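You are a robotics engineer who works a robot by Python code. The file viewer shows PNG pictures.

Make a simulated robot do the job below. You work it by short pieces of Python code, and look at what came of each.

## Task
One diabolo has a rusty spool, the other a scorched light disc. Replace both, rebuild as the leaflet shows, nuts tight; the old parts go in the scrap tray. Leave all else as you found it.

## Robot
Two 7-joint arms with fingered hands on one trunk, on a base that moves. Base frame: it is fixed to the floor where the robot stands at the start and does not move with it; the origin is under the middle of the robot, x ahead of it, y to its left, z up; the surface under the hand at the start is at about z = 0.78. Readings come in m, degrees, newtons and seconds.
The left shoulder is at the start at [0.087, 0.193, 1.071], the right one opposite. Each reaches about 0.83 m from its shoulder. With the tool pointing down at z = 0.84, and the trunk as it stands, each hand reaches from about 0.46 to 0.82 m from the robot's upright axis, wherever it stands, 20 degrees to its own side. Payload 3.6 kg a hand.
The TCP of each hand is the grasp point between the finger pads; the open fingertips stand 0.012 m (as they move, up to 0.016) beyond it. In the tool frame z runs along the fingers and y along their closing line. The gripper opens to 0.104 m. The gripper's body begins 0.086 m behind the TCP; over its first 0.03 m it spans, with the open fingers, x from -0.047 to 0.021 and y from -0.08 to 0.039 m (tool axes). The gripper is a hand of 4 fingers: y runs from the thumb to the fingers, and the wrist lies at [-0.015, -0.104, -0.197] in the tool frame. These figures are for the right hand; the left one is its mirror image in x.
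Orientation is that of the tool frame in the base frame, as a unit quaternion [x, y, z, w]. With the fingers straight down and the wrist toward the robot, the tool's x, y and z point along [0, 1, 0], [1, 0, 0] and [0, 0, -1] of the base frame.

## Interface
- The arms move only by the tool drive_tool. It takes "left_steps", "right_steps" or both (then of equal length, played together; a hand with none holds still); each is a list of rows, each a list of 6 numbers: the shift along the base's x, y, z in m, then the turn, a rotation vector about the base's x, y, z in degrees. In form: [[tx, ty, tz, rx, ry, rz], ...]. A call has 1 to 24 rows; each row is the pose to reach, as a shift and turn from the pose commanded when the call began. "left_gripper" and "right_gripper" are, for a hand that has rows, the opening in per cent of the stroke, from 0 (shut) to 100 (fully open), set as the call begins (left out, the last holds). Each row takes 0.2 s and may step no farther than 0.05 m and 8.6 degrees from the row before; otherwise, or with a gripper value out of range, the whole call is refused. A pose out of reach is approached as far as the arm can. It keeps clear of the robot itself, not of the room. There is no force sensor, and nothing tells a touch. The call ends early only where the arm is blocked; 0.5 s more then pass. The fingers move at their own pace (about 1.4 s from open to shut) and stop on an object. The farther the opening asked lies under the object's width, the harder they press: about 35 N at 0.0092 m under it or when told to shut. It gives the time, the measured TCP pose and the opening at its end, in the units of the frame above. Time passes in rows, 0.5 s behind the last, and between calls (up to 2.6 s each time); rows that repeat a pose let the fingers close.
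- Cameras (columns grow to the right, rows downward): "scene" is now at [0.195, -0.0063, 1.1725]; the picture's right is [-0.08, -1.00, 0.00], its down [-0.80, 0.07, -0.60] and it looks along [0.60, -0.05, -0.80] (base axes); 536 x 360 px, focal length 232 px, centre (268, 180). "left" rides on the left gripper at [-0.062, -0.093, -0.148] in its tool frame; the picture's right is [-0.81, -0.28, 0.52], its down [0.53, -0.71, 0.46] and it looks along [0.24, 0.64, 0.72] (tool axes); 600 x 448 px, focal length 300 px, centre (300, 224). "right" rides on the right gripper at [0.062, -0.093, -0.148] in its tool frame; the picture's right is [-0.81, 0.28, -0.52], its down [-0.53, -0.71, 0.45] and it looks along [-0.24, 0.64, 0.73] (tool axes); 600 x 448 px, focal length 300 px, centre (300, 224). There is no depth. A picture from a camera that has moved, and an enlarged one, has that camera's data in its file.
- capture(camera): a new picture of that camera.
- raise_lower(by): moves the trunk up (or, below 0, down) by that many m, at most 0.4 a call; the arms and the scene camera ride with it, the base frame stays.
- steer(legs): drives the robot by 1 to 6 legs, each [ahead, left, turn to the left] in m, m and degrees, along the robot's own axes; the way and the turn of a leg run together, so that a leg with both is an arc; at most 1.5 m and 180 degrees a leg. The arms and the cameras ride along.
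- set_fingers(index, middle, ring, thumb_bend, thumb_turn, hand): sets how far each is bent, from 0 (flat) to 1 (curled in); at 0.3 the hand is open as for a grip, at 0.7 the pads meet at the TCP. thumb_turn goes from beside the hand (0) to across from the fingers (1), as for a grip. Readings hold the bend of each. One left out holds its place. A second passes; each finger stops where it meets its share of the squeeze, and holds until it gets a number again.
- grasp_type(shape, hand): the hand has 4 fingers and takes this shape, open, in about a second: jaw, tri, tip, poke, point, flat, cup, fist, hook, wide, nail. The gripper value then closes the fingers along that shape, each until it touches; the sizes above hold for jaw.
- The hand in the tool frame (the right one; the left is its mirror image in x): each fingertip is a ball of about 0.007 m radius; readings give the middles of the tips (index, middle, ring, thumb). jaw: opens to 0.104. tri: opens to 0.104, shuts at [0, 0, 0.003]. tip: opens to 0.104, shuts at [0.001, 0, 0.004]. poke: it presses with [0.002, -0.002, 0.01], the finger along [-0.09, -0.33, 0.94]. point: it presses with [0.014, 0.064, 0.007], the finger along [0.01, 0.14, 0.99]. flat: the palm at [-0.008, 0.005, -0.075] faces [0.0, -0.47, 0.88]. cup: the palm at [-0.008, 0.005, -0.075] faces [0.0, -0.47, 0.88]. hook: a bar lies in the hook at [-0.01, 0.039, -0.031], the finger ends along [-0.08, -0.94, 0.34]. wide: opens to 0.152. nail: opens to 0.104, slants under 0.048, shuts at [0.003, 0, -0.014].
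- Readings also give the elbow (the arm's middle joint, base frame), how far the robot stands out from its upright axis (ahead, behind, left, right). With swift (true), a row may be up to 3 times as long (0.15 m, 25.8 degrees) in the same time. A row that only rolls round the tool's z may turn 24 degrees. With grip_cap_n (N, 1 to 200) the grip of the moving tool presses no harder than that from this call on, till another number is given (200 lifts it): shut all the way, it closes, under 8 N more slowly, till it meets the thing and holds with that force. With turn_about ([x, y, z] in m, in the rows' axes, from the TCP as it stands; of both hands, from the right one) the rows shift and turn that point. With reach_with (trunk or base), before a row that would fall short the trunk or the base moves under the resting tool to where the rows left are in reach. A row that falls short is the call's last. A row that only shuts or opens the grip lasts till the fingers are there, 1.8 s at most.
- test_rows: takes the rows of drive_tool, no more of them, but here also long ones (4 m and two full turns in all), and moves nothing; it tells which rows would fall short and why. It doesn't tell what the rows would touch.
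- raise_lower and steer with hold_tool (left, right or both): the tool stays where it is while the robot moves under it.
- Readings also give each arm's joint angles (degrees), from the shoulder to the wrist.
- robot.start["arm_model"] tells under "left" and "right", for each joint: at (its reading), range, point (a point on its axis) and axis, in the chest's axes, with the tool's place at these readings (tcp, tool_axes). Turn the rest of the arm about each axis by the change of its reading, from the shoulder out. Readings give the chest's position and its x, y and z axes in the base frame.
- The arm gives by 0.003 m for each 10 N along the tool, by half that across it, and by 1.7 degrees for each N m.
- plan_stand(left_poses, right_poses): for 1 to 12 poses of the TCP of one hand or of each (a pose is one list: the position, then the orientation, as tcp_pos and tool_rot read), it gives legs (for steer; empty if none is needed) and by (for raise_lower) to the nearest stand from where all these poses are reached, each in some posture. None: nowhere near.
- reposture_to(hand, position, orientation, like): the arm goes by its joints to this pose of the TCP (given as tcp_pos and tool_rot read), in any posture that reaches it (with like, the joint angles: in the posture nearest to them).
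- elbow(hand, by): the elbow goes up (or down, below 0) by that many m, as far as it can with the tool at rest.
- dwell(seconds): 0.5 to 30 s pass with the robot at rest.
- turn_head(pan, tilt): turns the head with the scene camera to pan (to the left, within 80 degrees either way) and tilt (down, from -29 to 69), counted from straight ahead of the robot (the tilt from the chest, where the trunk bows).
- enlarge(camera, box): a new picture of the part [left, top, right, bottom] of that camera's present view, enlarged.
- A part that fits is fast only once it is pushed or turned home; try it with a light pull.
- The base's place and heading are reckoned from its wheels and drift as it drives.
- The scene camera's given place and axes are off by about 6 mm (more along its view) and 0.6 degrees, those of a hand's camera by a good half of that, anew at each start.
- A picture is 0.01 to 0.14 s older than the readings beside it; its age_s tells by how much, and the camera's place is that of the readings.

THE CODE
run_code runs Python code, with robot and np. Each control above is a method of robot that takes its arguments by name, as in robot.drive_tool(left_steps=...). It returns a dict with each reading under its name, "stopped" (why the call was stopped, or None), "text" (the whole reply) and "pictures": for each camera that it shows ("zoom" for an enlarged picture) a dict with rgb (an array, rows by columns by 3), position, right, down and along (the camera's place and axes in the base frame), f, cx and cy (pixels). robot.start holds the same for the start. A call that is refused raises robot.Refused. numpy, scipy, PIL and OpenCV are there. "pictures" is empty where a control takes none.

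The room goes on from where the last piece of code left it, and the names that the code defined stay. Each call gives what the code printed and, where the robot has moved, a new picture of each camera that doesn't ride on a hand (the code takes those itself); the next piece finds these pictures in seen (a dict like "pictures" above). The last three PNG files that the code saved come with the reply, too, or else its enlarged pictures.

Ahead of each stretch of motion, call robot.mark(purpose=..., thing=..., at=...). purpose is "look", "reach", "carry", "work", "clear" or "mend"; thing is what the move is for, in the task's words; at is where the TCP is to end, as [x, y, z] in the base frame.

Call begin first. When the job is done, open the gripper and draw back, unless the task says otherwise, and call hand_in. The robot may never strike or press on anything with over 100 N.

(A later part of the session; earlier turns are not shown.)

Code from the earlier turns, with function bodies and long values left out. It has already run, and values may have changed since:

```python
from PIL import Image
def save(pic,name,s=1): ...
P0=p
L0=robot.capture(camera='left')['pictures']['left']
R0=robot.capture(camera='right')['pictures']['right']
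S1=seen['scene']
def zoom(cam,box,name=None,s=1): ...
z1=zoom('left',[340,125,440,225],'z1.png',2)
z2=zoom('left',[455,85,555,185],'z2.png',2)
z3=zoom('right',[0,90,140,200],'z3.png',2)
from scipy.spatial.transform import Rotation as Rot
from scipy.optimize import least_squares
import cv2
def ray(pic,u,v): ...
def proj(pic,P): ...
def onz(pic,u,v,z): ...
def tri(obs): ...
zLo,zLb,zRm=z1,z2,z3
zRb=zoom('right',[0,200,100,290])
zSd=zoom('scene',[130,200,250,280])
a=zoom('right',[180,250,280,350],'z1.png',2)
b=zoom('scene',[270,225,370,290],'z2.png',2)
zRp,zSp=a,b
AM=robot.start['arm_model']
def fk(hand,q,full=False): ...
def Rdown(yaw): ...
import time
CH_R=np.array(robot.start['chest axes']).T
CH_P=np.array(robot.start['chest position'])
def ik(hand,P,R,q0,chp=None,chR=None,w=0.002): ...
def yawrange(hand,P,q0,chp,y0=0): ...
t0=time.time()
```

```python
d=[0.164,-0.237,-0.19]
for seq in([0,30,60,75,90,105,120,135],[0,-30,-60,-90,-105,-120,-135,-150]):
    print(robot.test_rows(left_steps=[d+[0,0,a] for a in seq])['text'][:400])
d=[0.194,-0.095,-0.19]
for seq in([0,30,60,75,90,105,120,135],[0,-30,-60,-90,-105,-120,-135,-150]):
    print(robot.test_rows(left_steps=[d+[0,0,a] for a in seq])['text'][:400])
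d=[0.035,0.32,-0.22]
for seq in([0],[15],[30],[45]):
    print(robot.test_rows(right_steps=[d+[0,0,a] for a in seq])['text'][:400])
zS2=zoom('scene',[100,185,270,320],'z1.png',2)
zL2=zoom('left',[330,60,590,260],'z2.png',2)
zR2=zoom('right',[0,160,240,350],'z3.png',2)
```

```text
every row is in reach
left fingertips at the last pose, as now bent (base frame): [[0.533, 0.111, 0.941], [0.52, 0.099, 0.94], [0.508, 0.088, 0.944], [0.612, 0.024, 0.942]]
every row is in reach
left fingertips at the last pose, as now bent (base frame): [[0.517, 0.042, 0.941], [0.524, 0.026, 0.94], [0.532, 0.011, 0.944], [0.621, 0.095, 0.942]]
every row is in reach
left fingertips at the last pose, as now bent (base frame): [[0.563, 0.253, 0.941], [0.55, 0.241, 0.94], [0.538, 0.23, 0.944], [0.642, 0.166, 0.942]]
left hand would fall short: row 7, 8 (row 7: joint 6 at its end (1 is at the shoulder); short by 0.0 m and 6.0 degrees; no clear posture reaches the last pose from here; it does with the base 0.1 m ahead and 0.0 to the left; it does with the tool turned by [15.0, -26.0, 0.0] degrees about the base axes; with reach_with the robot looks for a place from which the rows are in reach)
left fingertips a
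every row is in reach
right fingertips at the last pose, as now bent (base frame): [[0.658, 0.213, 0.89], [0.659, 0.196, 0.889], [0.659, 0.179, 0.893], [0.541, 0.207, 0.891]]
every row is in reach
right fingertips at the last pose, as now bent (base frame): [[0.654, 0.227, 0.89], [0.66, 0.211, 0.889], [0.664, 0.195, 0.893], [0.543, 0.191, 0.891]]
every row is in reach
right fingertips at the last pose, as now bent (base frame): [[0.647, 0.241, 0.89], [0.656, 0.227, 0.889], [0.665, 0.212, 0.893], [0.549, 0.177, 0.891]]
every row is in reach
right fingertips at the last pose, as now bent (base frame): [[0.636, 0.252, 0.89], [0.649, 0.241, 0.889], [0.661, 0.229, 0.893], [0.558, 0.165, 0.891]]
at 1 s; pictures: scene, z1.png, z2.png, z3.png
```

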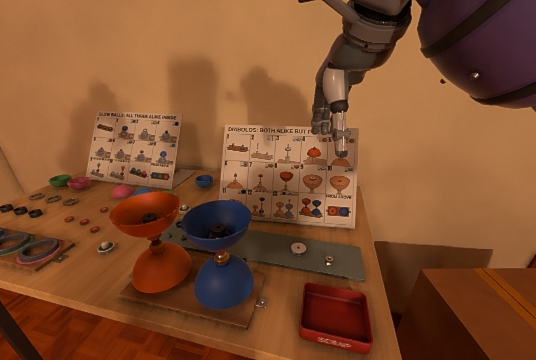

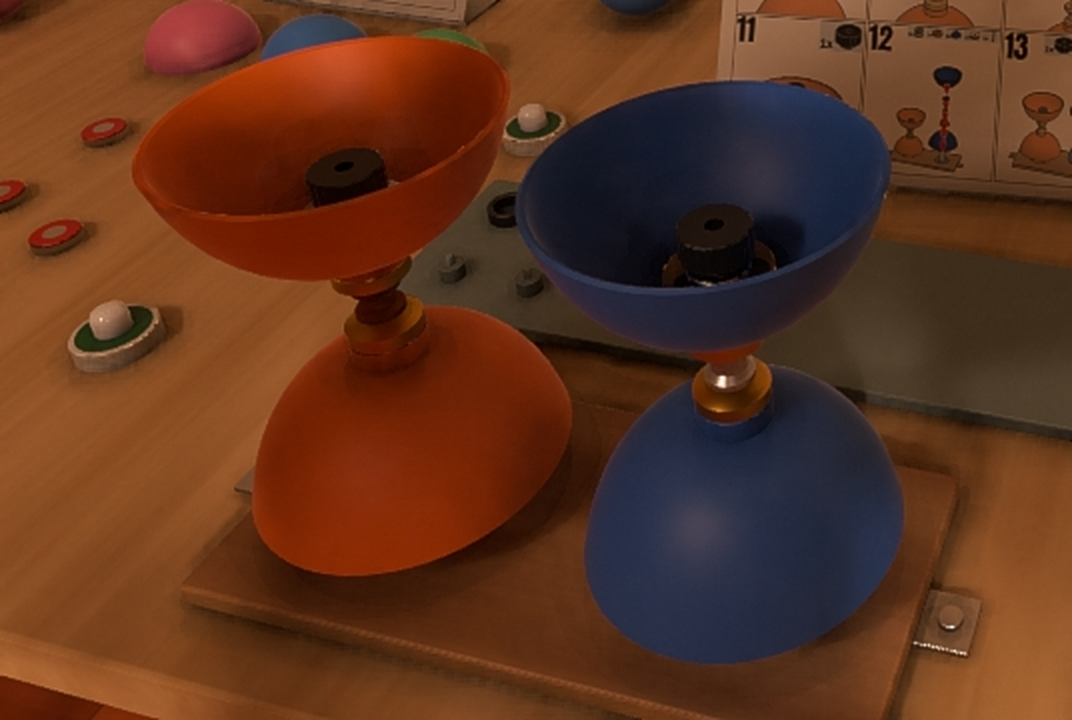

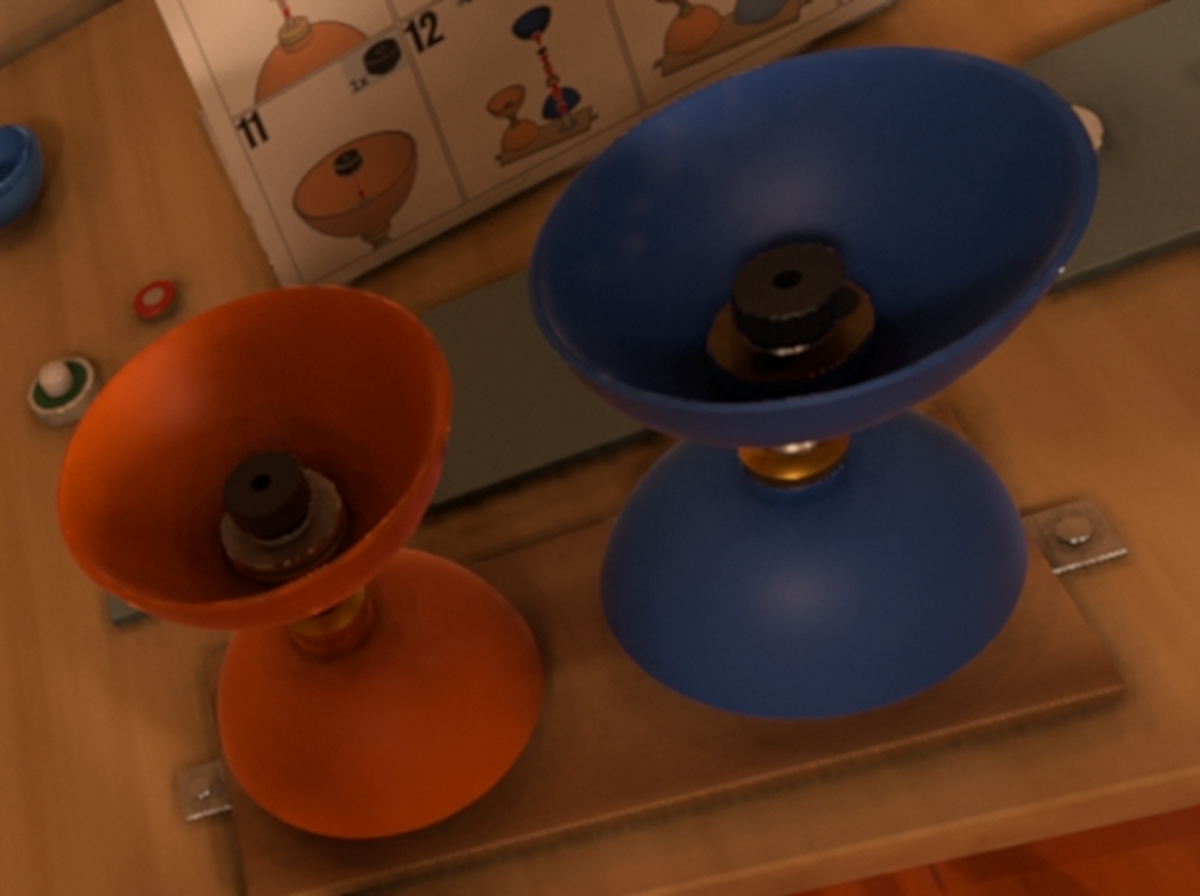

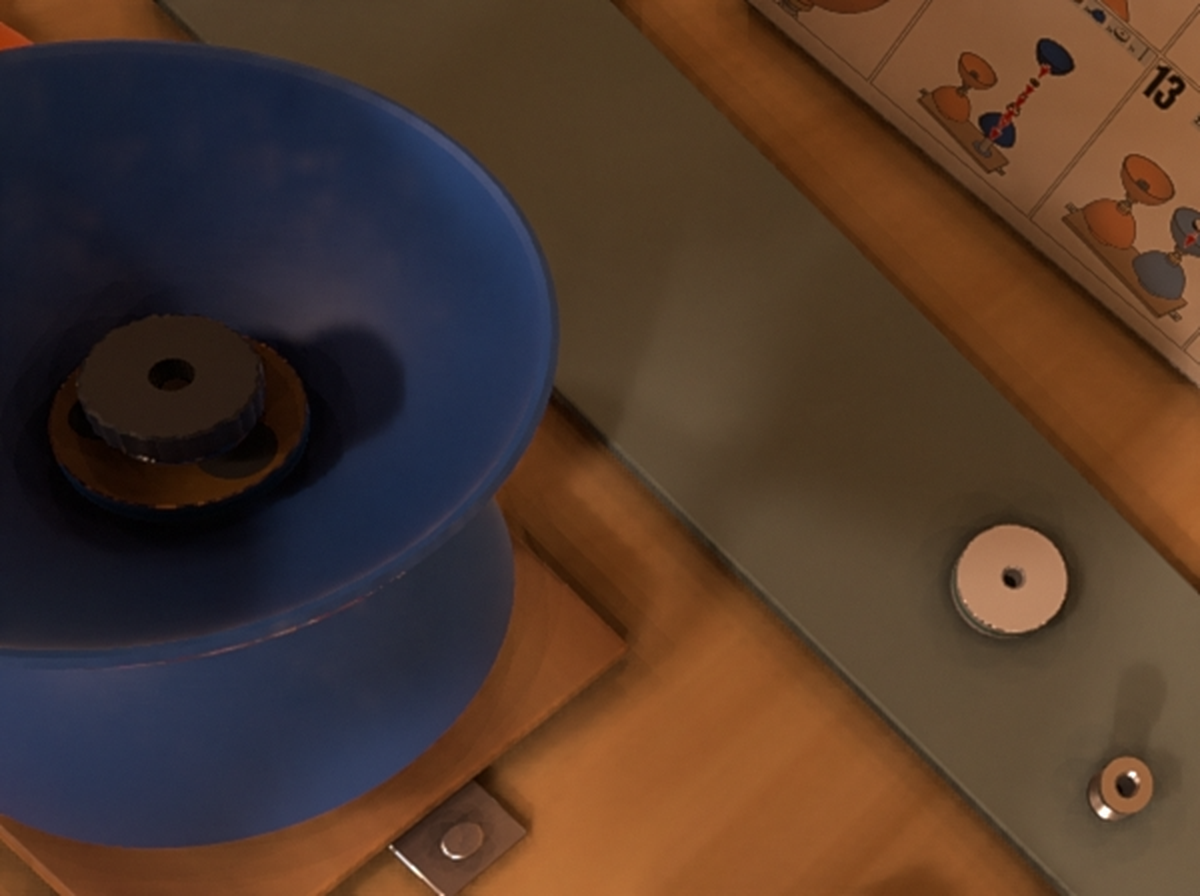

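```python
ST={}
def upd(r,show=True,hands=('left','right')):
    for k,v in r.items():
        if k not in('pictures','text'): ST[k]=v
    if r.get('stopped'): print('STOPPED',r['stopped'])
    if show:
        for h in hands:
            R=Rot.from_quat(ST[h+'_tool_rot']).as_matrix()
            yaw=np.degrees(np.arctan2(R[1,1],R[0,1]))
            print(h,'t',ST['t'],'pos',ST[h+'_tcp_pos'],'yaw %.1f'%yaw,'z',R[:,2].round(3),'w',ST[h+'_gripper_width'],'\n  bend',ST[h+'_bend'],'tips',ST[h+'_fingertips'],'\n  q',ST[h+'_joint angles'])
    return r
upd(robot.start,False)
robot.mark(purpose='reach',thing='nut of the blue diabolo',at=[0.57,0.065,0.94])
r=upd(robot.grasp_type(shape='tri',hand='left'))
r=upd(robot.turn_head(pan=10,tilt=42),False)
print(r['text'])
L1=robot.capture(camera='left')['pictures']['left'];save(L1,'L1.png',2)
```

```text
left t 2.2 pos [0.4061, 0.3025, 1.1322] yaw -0.0 z [ 0.001  0.001 -1.   ] w 0.1021 
  bend [0.31, 0.3, 0.93, 0.3, 0.97] tips [[-0.008, 0.0578, 0.0033], [0.0091, 0.0589, 0.0043], [0.0255, -0.0076, -0.051], [-0.0002, -0.0597, 0.0017]] 
  q [130.9, 69.3, -38.1, 118.0, 91.5, -115.2, 44.2]
right t 2.2 pos [0.5648, -0.1132, 1.1116] yaw -0.0 z [ 0.001  0.001 -1.   ] w 0.1038 
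  bend [0.3, 0.3, 0.3, 0.3, 0.97] tips [[0.0056, 0.0581, 0.0036], [-0.0115, 0.0593, 0.0045], [-0.0274, 0.0596, 0.0005], [0.0002, -0.0592, 0.0022]] 
  q [134.1, 31.5, -57.4, 95.2, -112.5, 108.2, -126.6]
t: 3.4
left_tcp_pos: [0.4061, 0.3025, 1.1322]
left_tool_rot: [0.707, 0.707, 0.001, 0.0]
left_gripper_width: 0.1021
left_shape: tri
left_bend: [0.31, 0.3, 0.95, 0.3, 0.97]
left_fingertips: [[-0.008, 0.0578, 0.0033], [0.0091, 0.0589, 0.0043], [0.0254, -0.0082, -0.0546], [-0.0002, -0.0597, 0.0017]]
left_joint angles: [130.9, 69.3, -38.1, 118.0, 91.5, -115.2, 44.2]
left_elbow: [0.2103, 0.4772, 1.1073]
right_tcp_pos: [0.5648, -0.1132, 1.1116]
right_tool_rot: [0.707, 0.707, 0.001, 0.0]
right_gripper_width: 0.1038
right_shape: jaw
right_bend: [0.3, 0.3, 0.3, 0.3, 0.97]
right_fingertips: [[0.0056, 0.0581, 0.0036], [-0.0115, 0.0593, 0.0045], [-0.0274, 0.0596, 0.0005], [0.0002, -0.0592, 0.0022]]
right_joint angles: [134.1, 31.5, -57.4, 95.2, -112.5, 108.2, -126.6]
right_elbow: [0.362, -0.3319, 1.1334]
trunk travel left (down, up): [-0.3, 0.236]
robot x, y, heading: [0.0019, -0.0027, 0.2]
stands out: [0.641, 0.284, 0.553, 0.412]
chest position: [0.0706, -0.0001, 1.0811]
chest axes: [[0.8266, 0.0, -0.5628], [0.0, 1.0, 0.0], [0.5628, 0.0, 0.8266]]
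head pan, tilt: [9.9, 42.0]
at 3 s; pictures: scene, L1.png
```

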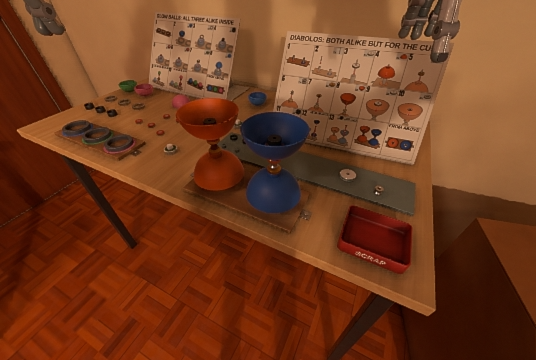

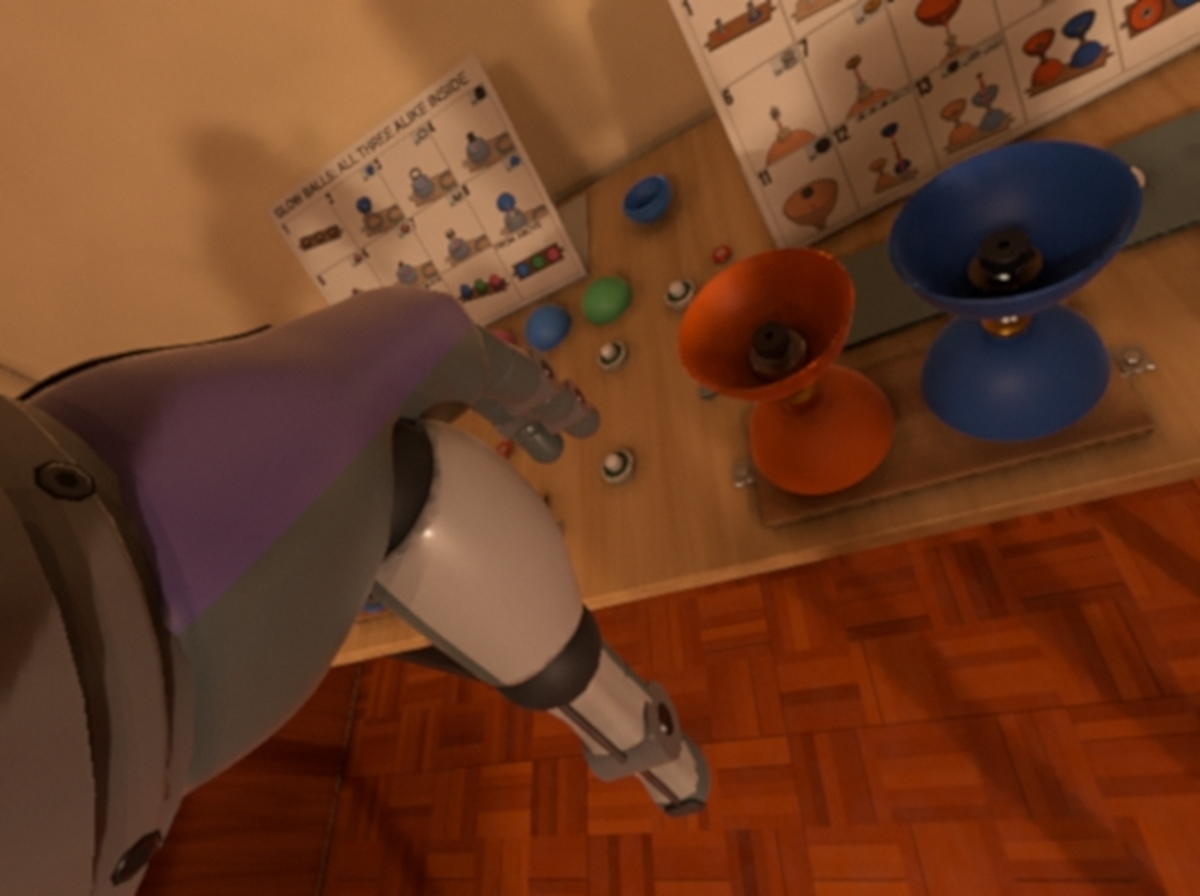

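```python
SIZE={'scene':(536,360),'left':(600,448),'right':(600,448)}
def hires(cam,n=3):
    W,H=SIZE[cam]; base=robot.capture(camera=cam)['pictures'][cam]
    F=base['f']*n; out=np.zeros((H*n,W*n,3),np.uint8)
    for j in range(n):
        for i in range(n):
            box=[max(0,W*i/n-2),max(0,H*j/n-2),min(W,W*(i+1)/n+2),min(H,H*(j+1)/n+2)]
            z=robot.enlarge(camera=cam,box=[int(round(b)) for b in box])['pictures']['zoom']
            uu,vv=np.meshgrid(np.arange(W*i,W*(i+1))+.5,np.arange(H*j,H*(j+1))+.5)
            mx=((uu-base['cx']*n)/F*z['f']+z['cx']-.5).astype(np.float32);my=((vv-base['cy']*n)/F*z['f']+z['cy']-.5).astype(np.float32)
            out[H*j:H*(j+1),W*i:W*(i+1)]=cv2.remap(z['rgb'],mx,my,cv2.INTER_CUBIC,borderMode=cv2.BORDER_REPLICATE)
    p=dict(base);p.update(rgb=out,f=F,cx=base['cx']*n,cy=base['cy']*n,cam=cam,st=dict(ST));return p
V={}
def snap(tag,cams=('scene','left','right'),n=3):
    for c in cams: V[c[0].upper()+tag]=hires(c,n)
t0=time.time();snap('a');print(time.time()-t0)
save(V['Sa'],'a.png')
CMD={h:[np.array(ST[h+'_tcp_pos'],float),Rot.from_quat(ST[h+'_tool_rot'])] for h in('left','right')}
for h in CMD: CMD[h][1]=Rot.from_matrix(Rdown(0))
YAW={'left':0.,'right':0.}
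def path(hand,wps,step=0.035,astep=8.0,n=None,ease=True):
    # wps: list of (pos,yaw); returns list of (pos,yaw) sampled along the (corner-rounded) polyline
    pts=[np.r_[CMD[hand][0],YAW[hand]]]+[np.r_[np.array(p,float),y] for p,y in wps]
    pts=np.array(pts);d=np.diff(pts,axis=0)
    cost=np.maximum(np.linalg.norm(d[:,:3],axis=1)/step,np.abs(d[:,3])/astep)+1e-9
    s=np.r_[0,np.cumsum(cost)]
    if n is None: n=int(np.ceil(s[-1]))+(1 if ease and s[-1]>2 else 0)
    n=max(n,1)
    w=np.ones(n)
    if ease and n>=4 and n-1>=s[-1]: w[0]=w[-1]=0.5
    t=np.cumsum(w)/w.sum()*s[-1]
    return [np.array([np.interp(x,s,pts[:,k]) for k in range(4)]) for x in t]
def rows_of(hand,pl):
    return [[*map(float,(p[:3]-CMD[hand][0])),0.,0.,float(p[3]-YAW[hand])] for p in pl]
def go(left=None,right=None,lg=None,rg=None,cap=None,test=False,show=True,**kw):
    pls={h:list(p) for h,p in(('left',left),('right',right)) if p is not None}
    n=max(len(p) for p in pls.values())
    for h in pls: pls[h]+= [pls[h][-1]]*(n-len(pls[h]))
    a={h+'_steps':rows_of(h,p) for h,p in pls.items()}
    if test:
        r=robot.test_rows(**a);print(r['text']);return r
    if lg is not None:a['left_gripper']=float(lg)
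    if rg is not None:a['right_gripper']=float(rg)
    if cap is not None:a['grip_cap_n']=cap
    r=robot.drive_tool(**a,**kw)
    for h,p in pls.items(): CMD[h][0]=p[-1][:3].copy();YAW[h]=float(p[-1][3])
    upd(r,show,hands=tuple(pls))
    for h in pls:
        e=np.array(ST[h+'_tcp_pos'])-CMD[h][0]
        if show or np.linalg.norm(e)>0.002: print('  ',h,'err mm',(e*1000).round(1))
    extra=[l for l in r['text'].split('\n') if l.split(':')[0] not in robot.start]
    if extra: print(extra)
    return r
def here(h,n=1): return [np.r_[CMD[h][0],YAW[h]]]*n
def pct(w): return float(np.clip(w/0.104*100,0,100))
pl=path('left',[([0.53,0.19,1.07],-55)]);pr=path('right',[([0.55,-0.20,1.04],45)],n=len(pl))
go(pl,pr,test=True)
```

```text
20.38097310066223
right hand would fall short: row 7, 8 (row 7: joint 7 at its end (1 is at the shoulder); short by 0.007 m and 3.0 degrees; another posture of the arm reaches the last pose; with reach_with the robot looks for a place from which the rows are in reach)
left fingertips at the last pose, as now bent (base frame): [[0.556, 0.138, 1.068], [0.571, 0.147, 1.067], [0.546, 0.211, 1.126], [0.495, 0.239, 1.069]]
right fingertips at the last pose, as now bent (base frame): [[0.587, -0.155, 1.038], [0.599, -0.166, 1.037], [0.611, -0.178, 1.041], [0.508, -0.242, 1.039]]
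at 3 s; pictures: scene, a.png
```

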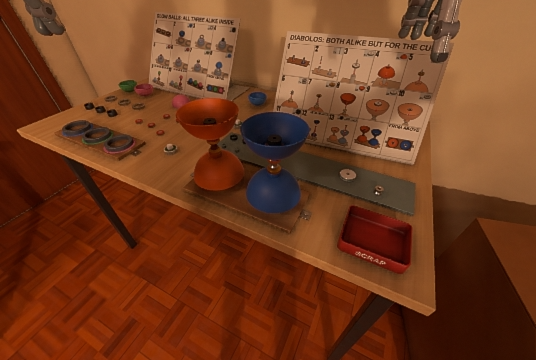

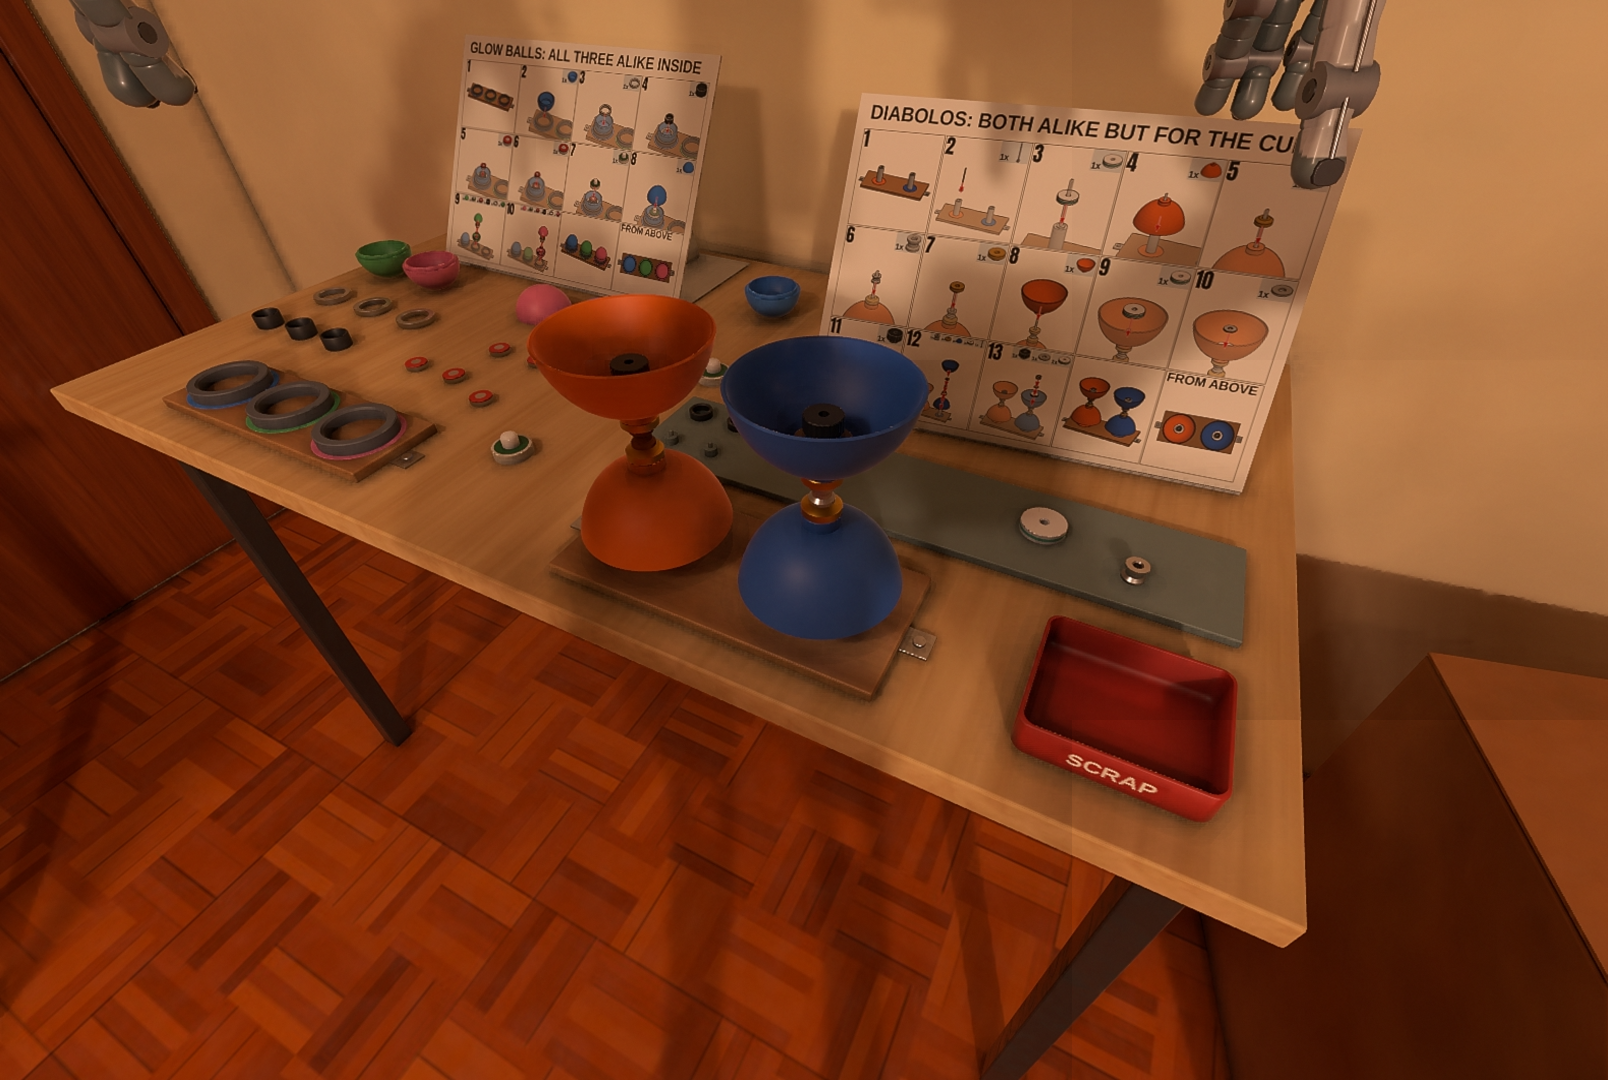

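```python
pl=path('left',[([0.53,0.19,1.07],-55)]);pr=path('right',[([0.55,-0.20,1.05],25)],n=len(pl))
r=go(pl,pr,test=True)
if r['text'].startswith('every'):
    go(pl,pr,lg=pct(0.046))
    snap('b')
    save(V['Lb'],'a.png',.75);save(V['Rb'],'b.png',.75)
```

```text
every row is in reach
left fingertips at the last pose, as now bent (base frame): [[0.556, 0.138, 1.068], [0.571, 0.147, 1.067], [0.546, 0.211, 1.126], [0.495, 0.239, 1.069]]
right fingertips at the last pose, as now bent (base frame): [[0.6, -0.17, 1.048], [0.608, -0.185, 1.047], [0.615, -0.201, 1.051], [0.496, -0.225, 1.049]]
left t 5.5 pos [0.5298, 0.1888, 1.0713] yaw -54.8 z [-0.002 -0.001 -1.   ] w 0.0466 
  bend [0.53, 0.52, 0.95, 0.52, 1.0] tips [[-0.0092, 0.0302, 0.0038], [0.0084, 0.03, 0.0038], [0.0247, -0.0067, -0.0554], [0.0001, -0.0305, 0.0034]] 
  q [123.9, 50.3, -50.2, 93.9, 99.1, -92.9, -7.9]
right t 5.5 pos [0.5496, -0.1996, 1.0509] yaw 25.1 z [ 0.001 -0.003 -1.   ] w 0.1038 
  bend [0.3, 0.3, 0.3, 0.3, 0.97] tips [[0.0056, 0.0581, 0.0036], [-0.0115, 0.0593, 0.0045], [-0.0274, 0.0596, 0.0005], [0.0002, -0.0592, 0.0022]] 
  q [123.6, 52.6, -54.2, 102.8, -98.0, 90.6, -157.6]
   left err mm [-0.2 -1.2  1.3]
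   right err mm [-0.4  0.4  0.9]
["left joints allow a turn about the tool's z of: [70.0, -160.0]", "right joints allow a turn about the tool's z of: [150.0, -10.0]"]
at 5 s; pictures: scene, a.png, b.png
```

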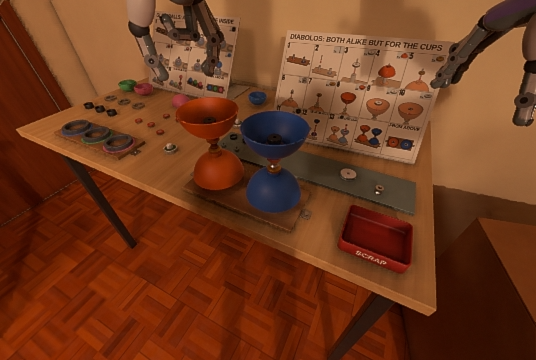

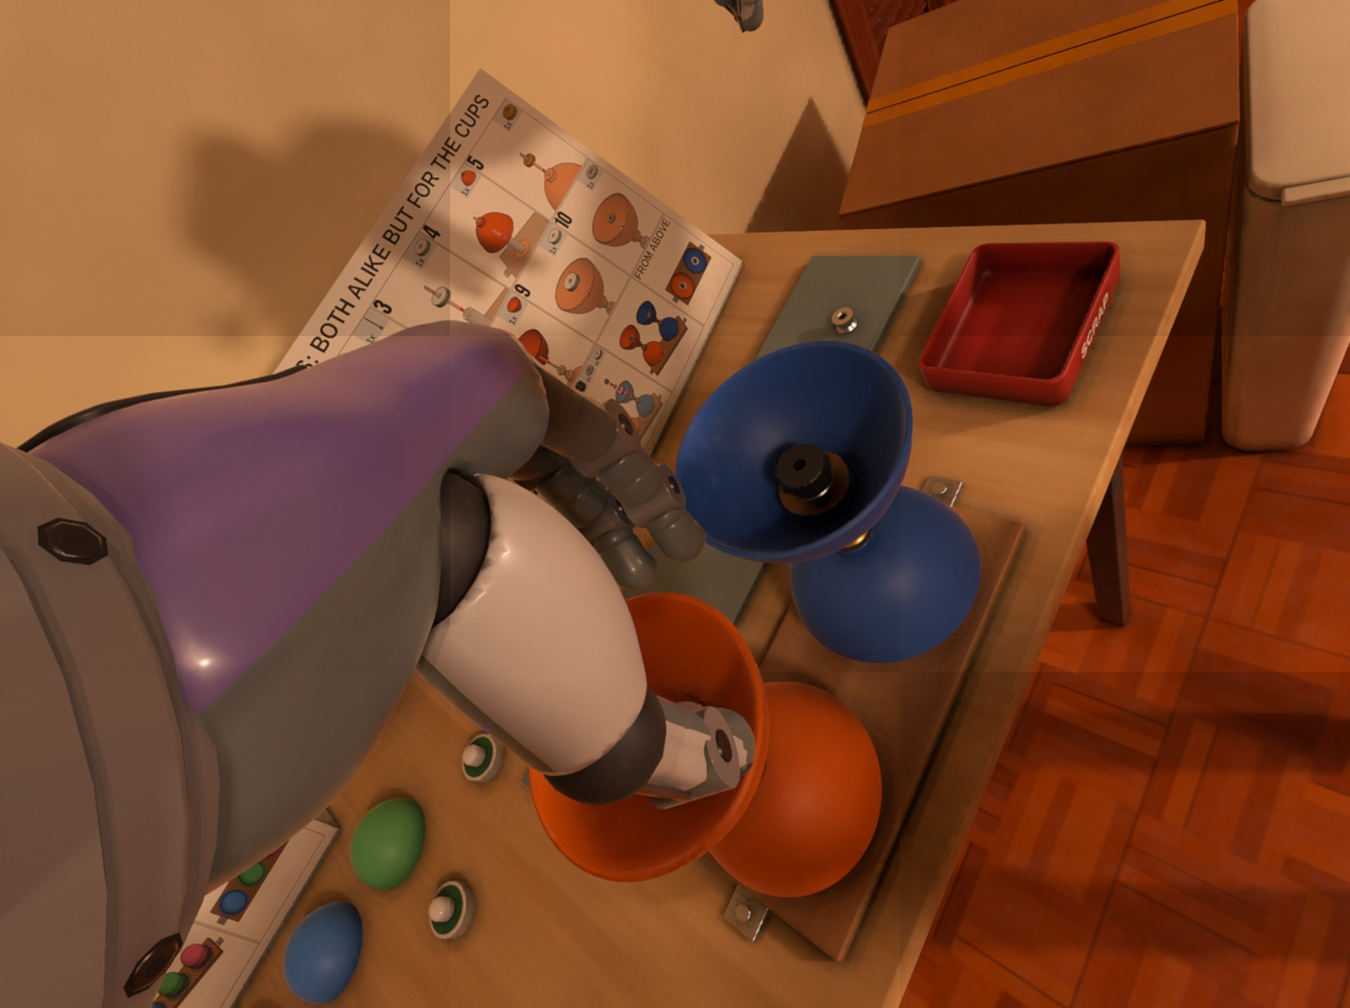

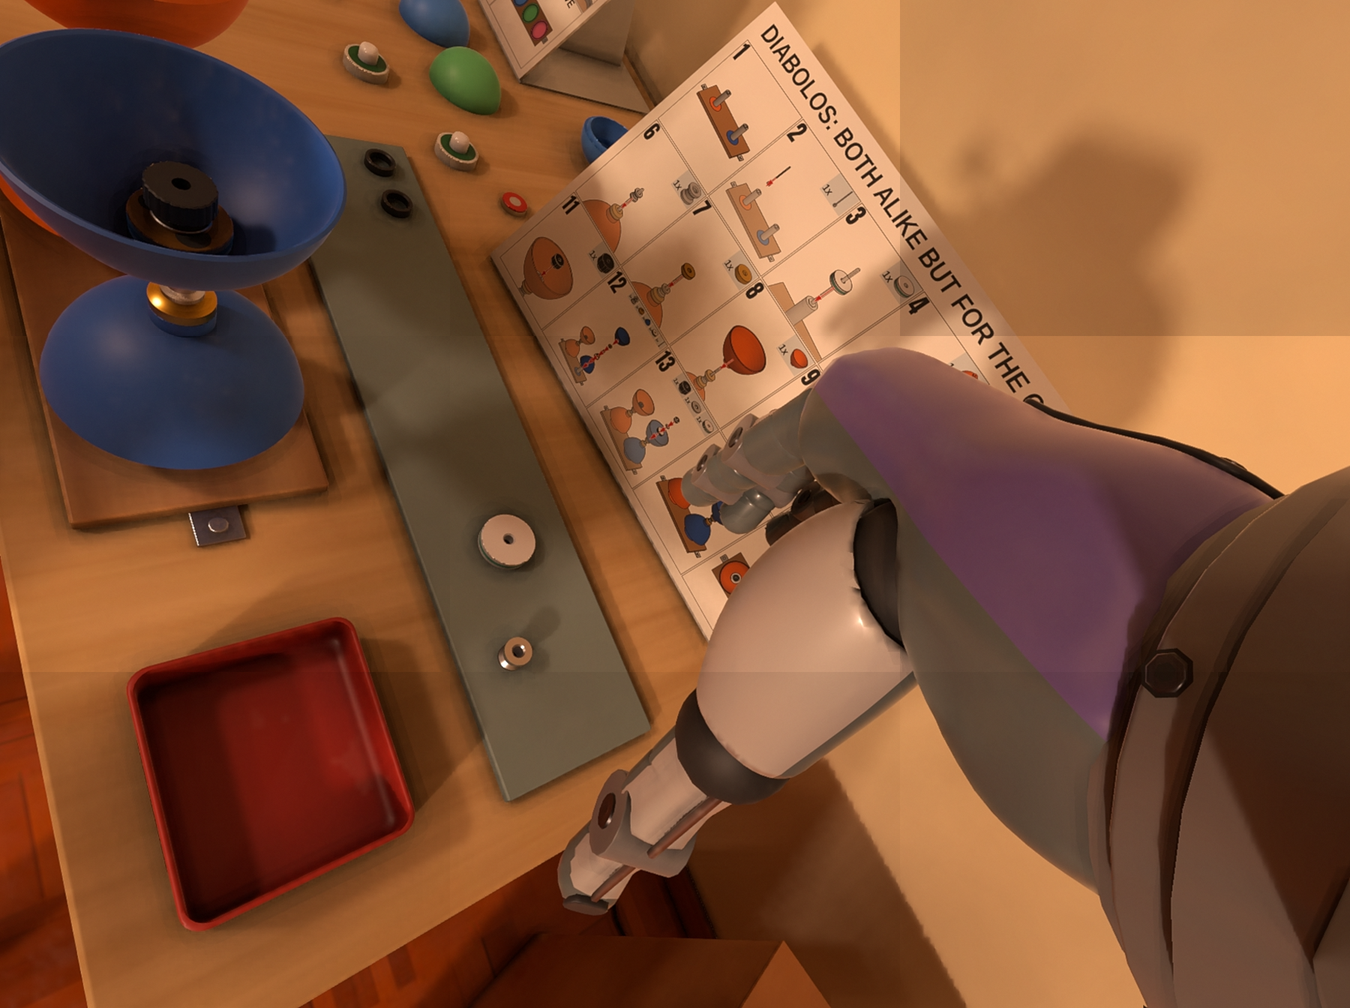

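```python
from scipy.sparse import lil_matrix
sift=cv2.SIFT_create(nfeatures=6000,contrastThreshold=0.02)
clahe=cv2.createCLAHE(2.0,(8,8))
FE={}
def handmask(p):
    H,W=p['rgb'].shape[:2];m=np.full((H,W),255,np.uint8)
    if p['cam']=='scene': return m
    poly=np.array([[0,425],[270,355],[440,305],[540,320],[570,380],[660,430],[720,530],[700,680],[790,740],[810,930],[720,930],[560,820],[410,700],[340,800],[230,890],[170,1008],[0,1008]],float)/1350*W
    if p['cam']=='right': poly[:,0]=W-poly[:,0]
    cv2.fillPoly(m,[poly.astype(np.int32)],0);return m
def feats(k):
    if k not in FE:
        p=V[k];g=clahe.apply(cv2.cvtColor(p['rgb'],cv2.COLOR_RGB2GRAY))
        kp,de=sift.detectAndCompute(g,handmask(p))
        FE[k]=(np.array([x.pt for x in kp])+0.25,de)
    return FE[k]
CAL={c:np.zeros(6) for c in SIZE}
DV={}
def cal(p,x=None,dv=None):
    x=CAL[p['cam']] if x is None else x
    R=np.array([p['right'],p['down'],p['along']],float).T
    u,_,vt=np.linalg.svd(R);R=u@vt
    if dv is not None: x=x+dv
    q=dict(p);q['position']=np.array(p['position'])+R@x[:3]
    R2=R@Rot.from_rotvec(x[3:]).as_matrix()
    q['right'],q['down'],q['along']=R2.T
    return q
def rays(p,uv):
    d=np.array(p['along'])+np.outer((uv[:,0]-p['cx'])/p['f'],p['right'])+np.outer((uv[:,1]-p['cy'])/p['f'],p['down'])
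    return d/np.linalg.norm(d,axis=1)[:,None]
MT={}
def match(a,b):
    if (a,b) not in MT:
        (ka,da),(kb,db)=feats(a),feats(b)
        ms=cv2.BFMatcher().knnMatch(da,db,k=2)
        g=[(m.queryIdx,m.trainIdx) for m,n in ms if m.distance<0.72*n.distance]
        MT[a,b]=(ka[[i for i,j in g]],kb[[j for i,j in g]])
    return MT[a,b]
def epi(pa,pb,ua,ub):
    da,db=rays(pa,ua),rays(pb,ub);t=pb['position']-pa['position']
    n=np.cross(da,db);nn=np.linalg.norm(n,axis=1)
    dist=(n@t)/nn
    sa=np.einsum('ij,ij->i',np.cross(t,db),n)/nn**2;sb=np.einsum('ij,ij->i',np.cross(t,da),n)/nn**2
    return dist/np.sqrt(sa**2+sb**2),sa,sb,pa['position']+da*sa[:,None]
def calib(keys,extra=None,thr=0.02,verbose=True,x_extra=None):
    cams=['scene','left','right']
    for it,th in enumerate((thr,0.004,0.0015)):
        prs=[]
        for i,a in enumerate(keys):
            for b in keys[i+1:]:
                if np.linalg.norm(V[a]['position']-V[b]['position'])<0.03: continue
                ua,ub=match(a,b)
                if len(ua)<3: continue
                e,sa,sb,X=epi(cal(V[a],dv=DV.get(a)),cal(V[b],dv=DV.get(b)),ua,ub)
                ok=(abs(e)<th)&(sa>0.1)&(sb>0.1)&(sa<2.5)&(X[:,2]>-0.1)&(X[:,2]<1.1)
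                if ok.sum()>=5: prs.append((a,b,ua[ok],ub[ok]))
        def un(x): return {c:x[6*i:6*i+6] for i,c in enumerate(cams)},{k:x[18+6*i:24+6*i] for i,k in enumerate(keys)}
        def f(x):
            c,dv=un(x);P={k:cal(V[k],c[V[k]['cam']],dv[k]) for k in keys}
            res=[epi(P[a],P[b],ua,ub)[0]/0.0005*min(1,np.sqrt(60/len(ua))) for a,b,ua,ub in prs]
            res=np.concatenate(res);res=np.sign(res)*np.sqrt(2*np.log1p(res**2/2))
            pr=[c['scene']/np.r_[[.004,.004,.006],[.007]*3],c['left']/np.r_[[.0025]*3,[.004]*3],c['right']/np.r_[[.0025]*3,[.004]*3]]+[dv[k]/np.r_[[.0003]*3,[.0007]*3] for k in keys]
            ex=[] if extra is None else [extra(P)]
            return np.concatenate([res]+pr+ex)
        x0=np.concatenate([CAL[c] for c in cams]+[DV.get(k,np.zeros(6)) for k in keys])
        s=least_squares(f,x0,x_scale=0.001)
        c,dv=un(s.x);CAL.update(c);DV.update(dv)
    sd=np.sqrt(np.diag(np.linalg.inv(s.jac.T@s.jac)))
    if verbose:
        print([(a,b,len(ua),round(float(np.median(abs(epi(C(a),C(b),ua,ub)[0])))*1e3,2)) for a,b,ua,ub in prs])
        for i,c in enumerate(cams): print(c,(CAL[c][:3]*1e3).round(1),np.degrees(CAL[c][3:]).round(2),'sd',(sd[6*i:6*i+3]*1e3).round(1),np.degrees(sd[6*i+3:6*i+6]).round(2))
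        for k in keys: print(' ',k,(DV[k][:3]*1e3).round(1),np.degrees(DV[k][3:]).round(2))
def C(k): return cal(V[k],dv=DV.get(k))
t0=time.time();calib(['Sa','La','Ra','Lb','Rb']);print(time.time()-t0)
def Z(z,cam): q=dict(z);q['cam']=cam;return cal(q)
print('blue nut',tri([(Z(zLb,'left'),571/2,334/2),(Z(zRb,'right'),362/2,393/2),(Z(zSd,'scene'),789/2,245/2),(C('Lb'),800/.75,465/.75),(C('Rb'),181/.75,183/.75)]))
print('or nut',tri([(Z(zLo,'left'),549/2,383/2),(Z(zSd,'scene'),169/2,147/2)]))
print('disc',tri([(Z(zRp,'right'),465/2,291/2),(Z(zSp,'scene'),306/2,254/2),(C('Rb'),508/.75,539/.75)]))
```

```text
[('Sa', 'La', 439, 0.18), ('Sa', 'Ra', 242, 0.15), ('Sa', 'Lb', 160, 0.16), ('Sa', 'Rb', 172, 0.15), ('La', 'Ra', 152, 0.16), ('La', 'Lb', 62, 0.25), ('La', 'Rb', 76, 0.17), ('Ra', 'Lb', 100, 0.1), ('Ra', 'Rb', 416, 0.14), ('Lb', 'Rb', 112, 0.13)]
scene [-4.4  5.6 13.9] [-0.35  0.27  0.25] sd [0.8 1.5 1.3] [0.07 0.1  0.09]
left [0.2 0.7 1.9] [ 0.23  0.3  -0.15] sd [1.  1.1 1.3] [0.08 0.07 0.09]
right [-1.1 -3.1 -5.8] [-0.26 -0.14  0.16] sd [1.2 1.  1.3] [0.09 0.11 0.1 ]
  Sa [-0.  0.  0.] [-0.  0.  0.]
  La [-0.   0.  -0.2] [0.03 0.01 0.01]
  Ra [-0.3 -0.  -0.1] [-0.01 -0.04 -0.01]
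  Lb [ 0.  -0.   0.3] [-0.02 -0.   -0.02]
  Rb [ 0.3 -0.  -0. ] [0.   0.03 0.02]
16.393309116363525
blue nut (array([0.5651, 0.0678, 0.9519]), [0.0006, 0.0011, 0.0011, 0.0004, 0.0003])
or nut (array([0.6075, 0.2053, 0.9524]), [0.0008, 0.0008])
disc (array([ 0.6759, -0.1045,  0.7982]), [0.0008, 0.001, 0.0008])
at 5 s; pictures: none, as the robot has not moved
```

```python
from scipy.ndimage import map_coordinates, gaussian_filter
def circ(c,r,n=120,a0=0,a1=360):
    a=np.radians(np.linspace(a0,a1,n));return np.array(c)+r*np.c_[np.cos(a),np.sin(a),0*a]
def view(p,P,half=0.04,circles=(),pts=(),name=None,size=900,gamma=0.7):
    c=proj(p,P);h=half/np.linalg.norm(np.array(P)-p['position'])*p['f']*1.15
    s=size/(2*h);M=np.array([[s,0,(h-c[0]+.5)*s-.5],[0,s,(h-c[1]+.5)*s-.5]])
    im=cv2.warpAffine(p['rgb'],M,(size,size),flags=cv2.INTER_CUBIC)
    im=(255*(im/255.)**gamma).astype(np.uint8)
    q=dict(p);q.update(rgb=im.copy(),f=p['f']*s,cx=(p['cx']-c[0]+h)*s,cy=(p['cy']-c[1]+h)*s)
    for cc,r in circles:
        for u,v in proj(q,circ(cc,r,60)): cv2.circle(im,(int(u),int(v)),1,(0,255,0),-1)
    for pp in pts:
        u,v=proj(q,pp);cv2.drawMarker(im,(int(u),int(v)),(0,255,255),cv2.MARKER_CROSS,10,1)
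    q['ov']=im
    if name: Image.fromarray(im).save(name)
    return q
def zoomat(cam,P,half=0.04):
    W,H=SIZE[cam];b=robot.capture(camera=cam)['pictures'][cam];b['cam']=cam
    c=proj(cal(b),P);h=max(half/np.linalg.norm(np.array(P)-b['position'])*b['f']*1.25,H/12)
    w=h*W/H
    x0=np.clip(c[0]-w,0,W-2*w);y0=np.clip(c[1]-h,0,H-2*h)
    z=robot.enlarge(camera=cam,box=[int(x0),int(y0),int(x0+2*w),int(y0+2*h)])['pictures']['zoom'];z['cam']=cam;z['st']=dict(ST)
    return z
def tile(qs,name,cols=None):
    ims=[q['ov'] for q in qs];cols=cols or len(ims)
    while len(ims)%cols: ims.append(ims[0]*0)
    Image.fromarray(np.vstack([np.hstack(ims[i:i+cols]) for i in range(0,len(ims),cols)])).save(name)
def fitcirc(ps,c,r,search=0.003,fix=(),arcs=None,iters=4):
    x=np.r_[c,r].astype(float)
    ims=[gaussian_filter(p['rgb'].astype(float),(1,1,0)) for p in ps]
    for it in range(iters):
        obs=[]
        for j,(p,im) in enumerate(zip(ps,ims)):
            a0,a1=(0,357) if arcs is None or arcs[j] is None else arcs[j]
            P=circ(x[:3],x[3],120,a0,a1);uv=proj(p,P);t=np.gradient(uv,axis=0);t/=np.linalg.norm(t,axis=1)[:,None];n=np.c_[t[:,1],-t[:,0]]
            sc=p['f']/np.linalg.norm(x[:3]-p['position']);S=max(2.,search*sc/(1+it*0.7));ss=np.linspace(-S,S,41)
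            Q=uv[:,None,:]+ss[None,:,None]*n[:,None,:]
            val=np.stack([map_coordinates(im[...,k],[Q[...,1]-.5,Q[...,0]-.5],order=1,mode='nearest') for k in range(3)],-1)
            g=np.linalg.norm(np.gradient(np.sqrt(val+4),axis=1),axis=2);i=g.argmax(1)
            H,W=im.shape[:2];ok=(i>0)&(i<40)&(uv[:,0]>3)&(uv[:,0]<W-3)&(uv[:,1]>3)&(uv[:,1]<H-3)
            obs.append((p,a0,a1,ok,Q[np.arange(120),i],n,sc))
        free=[i for i in range(4) if i not in fix]
        def f(y):
            xx=x.copy();xx[free]=y
            return np.concatenate([(np.sum((proj(p,circ(xx[:3],xx[3],120,a0,a1))-q)*n,1)/sc*1000)[ok] for p,a0,a1,ok,q,n,sc in obs])
        s=least_squares(f,x[free],loss='cauchy',f_scale=0.3,x_scale=0.001);x[free]=s.x
    return x,np.median(abs(s.fun))
B=np.array([0.5651,0.0678]);O=np.array([0.6075,0.2053])
ps=[C(k) for k in('Sa','La','Ra','Lb','Rb')]
for z in(0.97,0.98,0.99):
    print(fitcirc(ps,[*B,z],0.063,search=0.006,iters=6))
print(fitcirc(ps,[*B,0.952],0.014,search=0.002))
x,_=fitcirc(ps,[*B,0.98],0.063,search=0.006,iters=6)
tile([view(p,[*B,0.94],0.08,[(x[:3],x[3]),([*B,0.952],0.014),([*B,0.932],0.02)],size=600) for p in ps],'a.png',3)
```

```text
(array([0.5652, 0.0679, 0.9717, 0.0597]), np.float64(0.260768343756843))
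(array([0.5649, 0.0672, 0.9784, 0.0617]), np.float64(0.6223424081939017))
(array([0.5638, 0.0704, 0.9886, 0.0635]), np.float64(0.5833047895342679))
(array([0.5649, 0.0679, 0.9508, 0.0128]), np.float64(0.28192303222765697))
at 5 s; pictures: a.png
```

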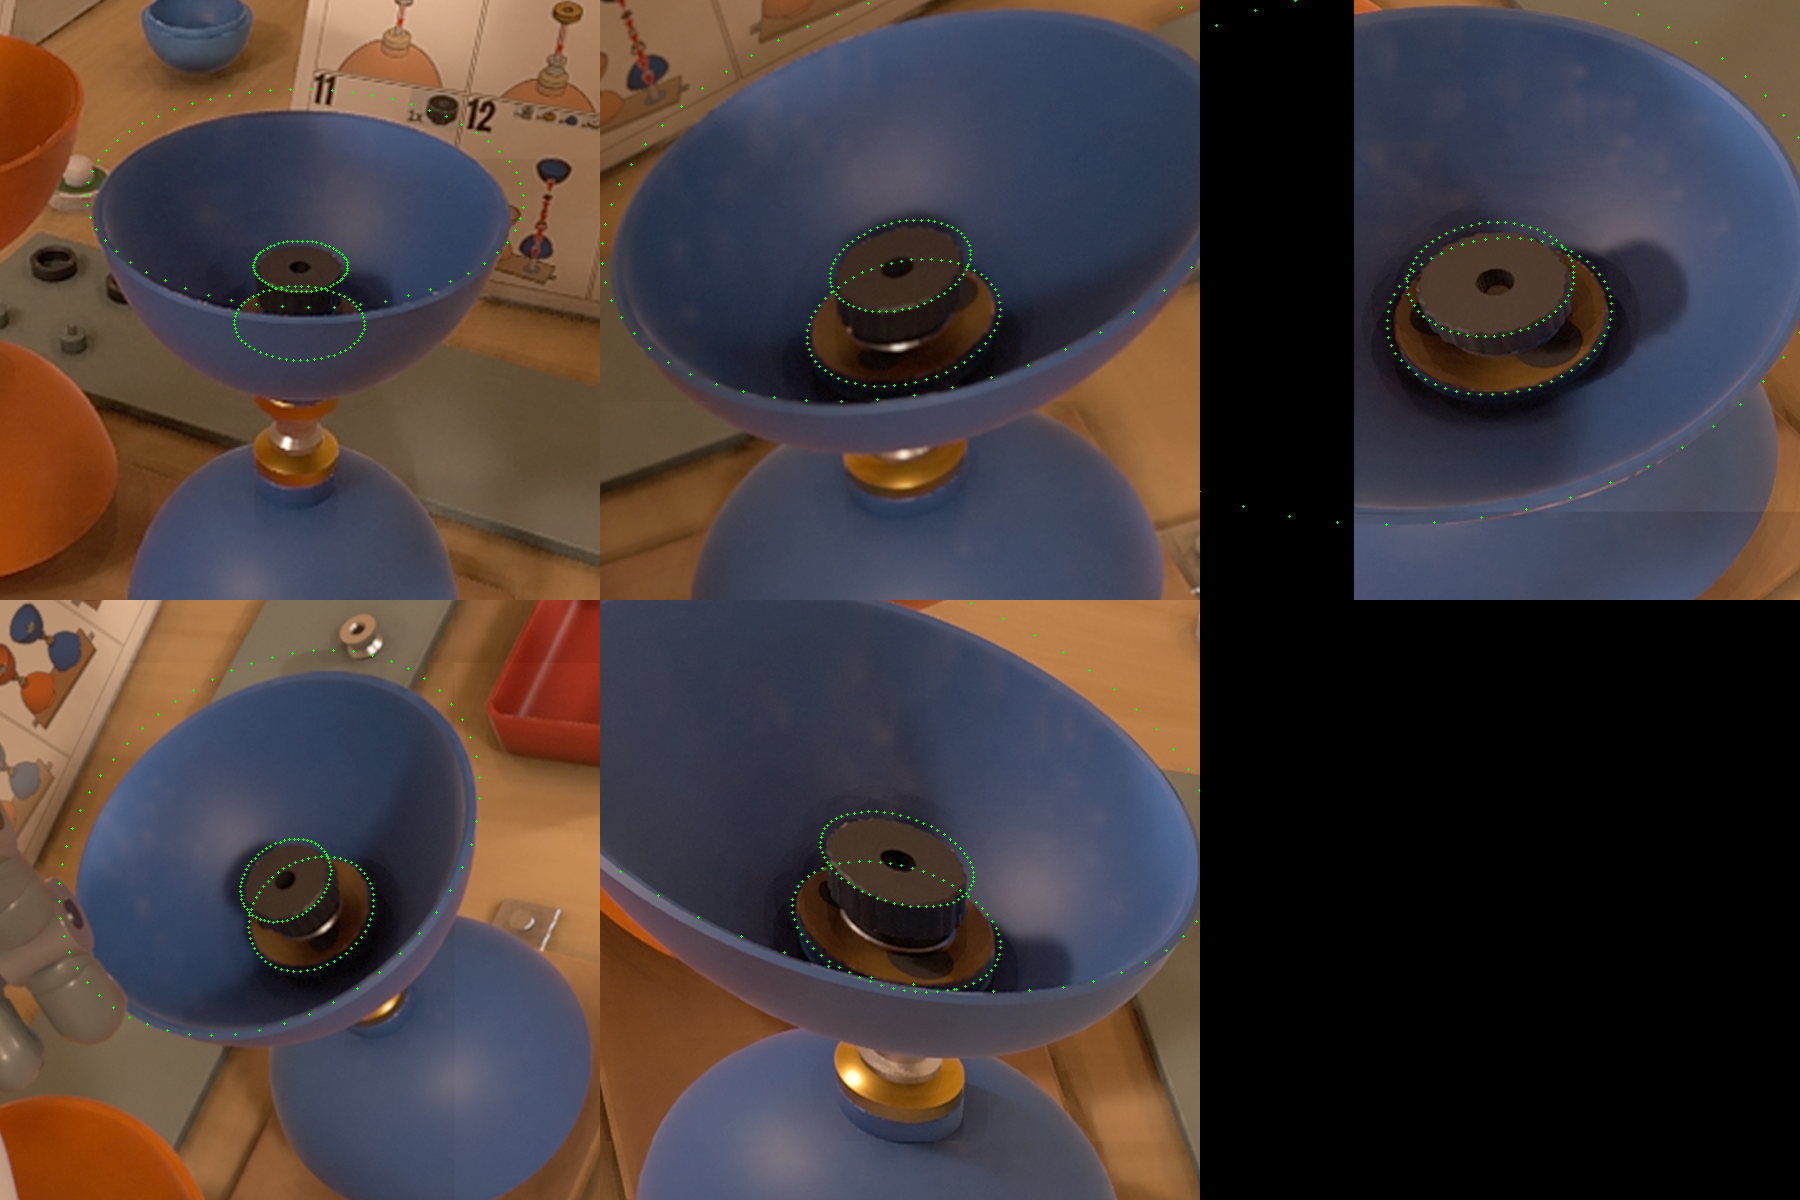

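```python
B=np.array([0.5650,0.0679])
pl=path('left',[([0.561,0.080,1.015],-100),([*B,0.98],-115)])
r=go(pl,test=True)
if r['text'].startswith('every'):
    go(pl)
    snap('c',('left','scene','right'))
    save(V['Lc'],'a.png',.75)
    tile([view(C(k),[*B,0.96],0.07,[([*B,0.951],0.013)],size=600) for k in('Sc','Lc','Rc')],'b.png')
```

```text
every row is in reach
left fingertips at the last pose, as now bent (base frame): [[0.544, 0.044, 0.977], [0.56, 0.037, 0.977], [0.59, 0.064, 1.036], [0.578, 0.096, 0.978]]
left t 7.7 pos [0.5646, 0.0681, 0.9812] yaw -115.3 z [-0.004 -0.001 -1.   ] w 0.0466 
  bend [0.53, 0.52, 0.95, 0.52, 1.0] tips [[-0.0092, 0.0302, 0.0038], [0.0084, 0.03, 0.0038], [0.0247, -0.0067, -0.0554], [0.0001, -0.0305, 0.0034]] 
  q [119.5, 20.2, -54.9, 60.0, 106.1, -106.0, -67.7]
   left err mm [-0.4  0.2  1.2]
["left joints allow a turn about the tool's z of: [30.0, -240.0]"]
at 8 s; pictures: scene, a.png, b.png
```

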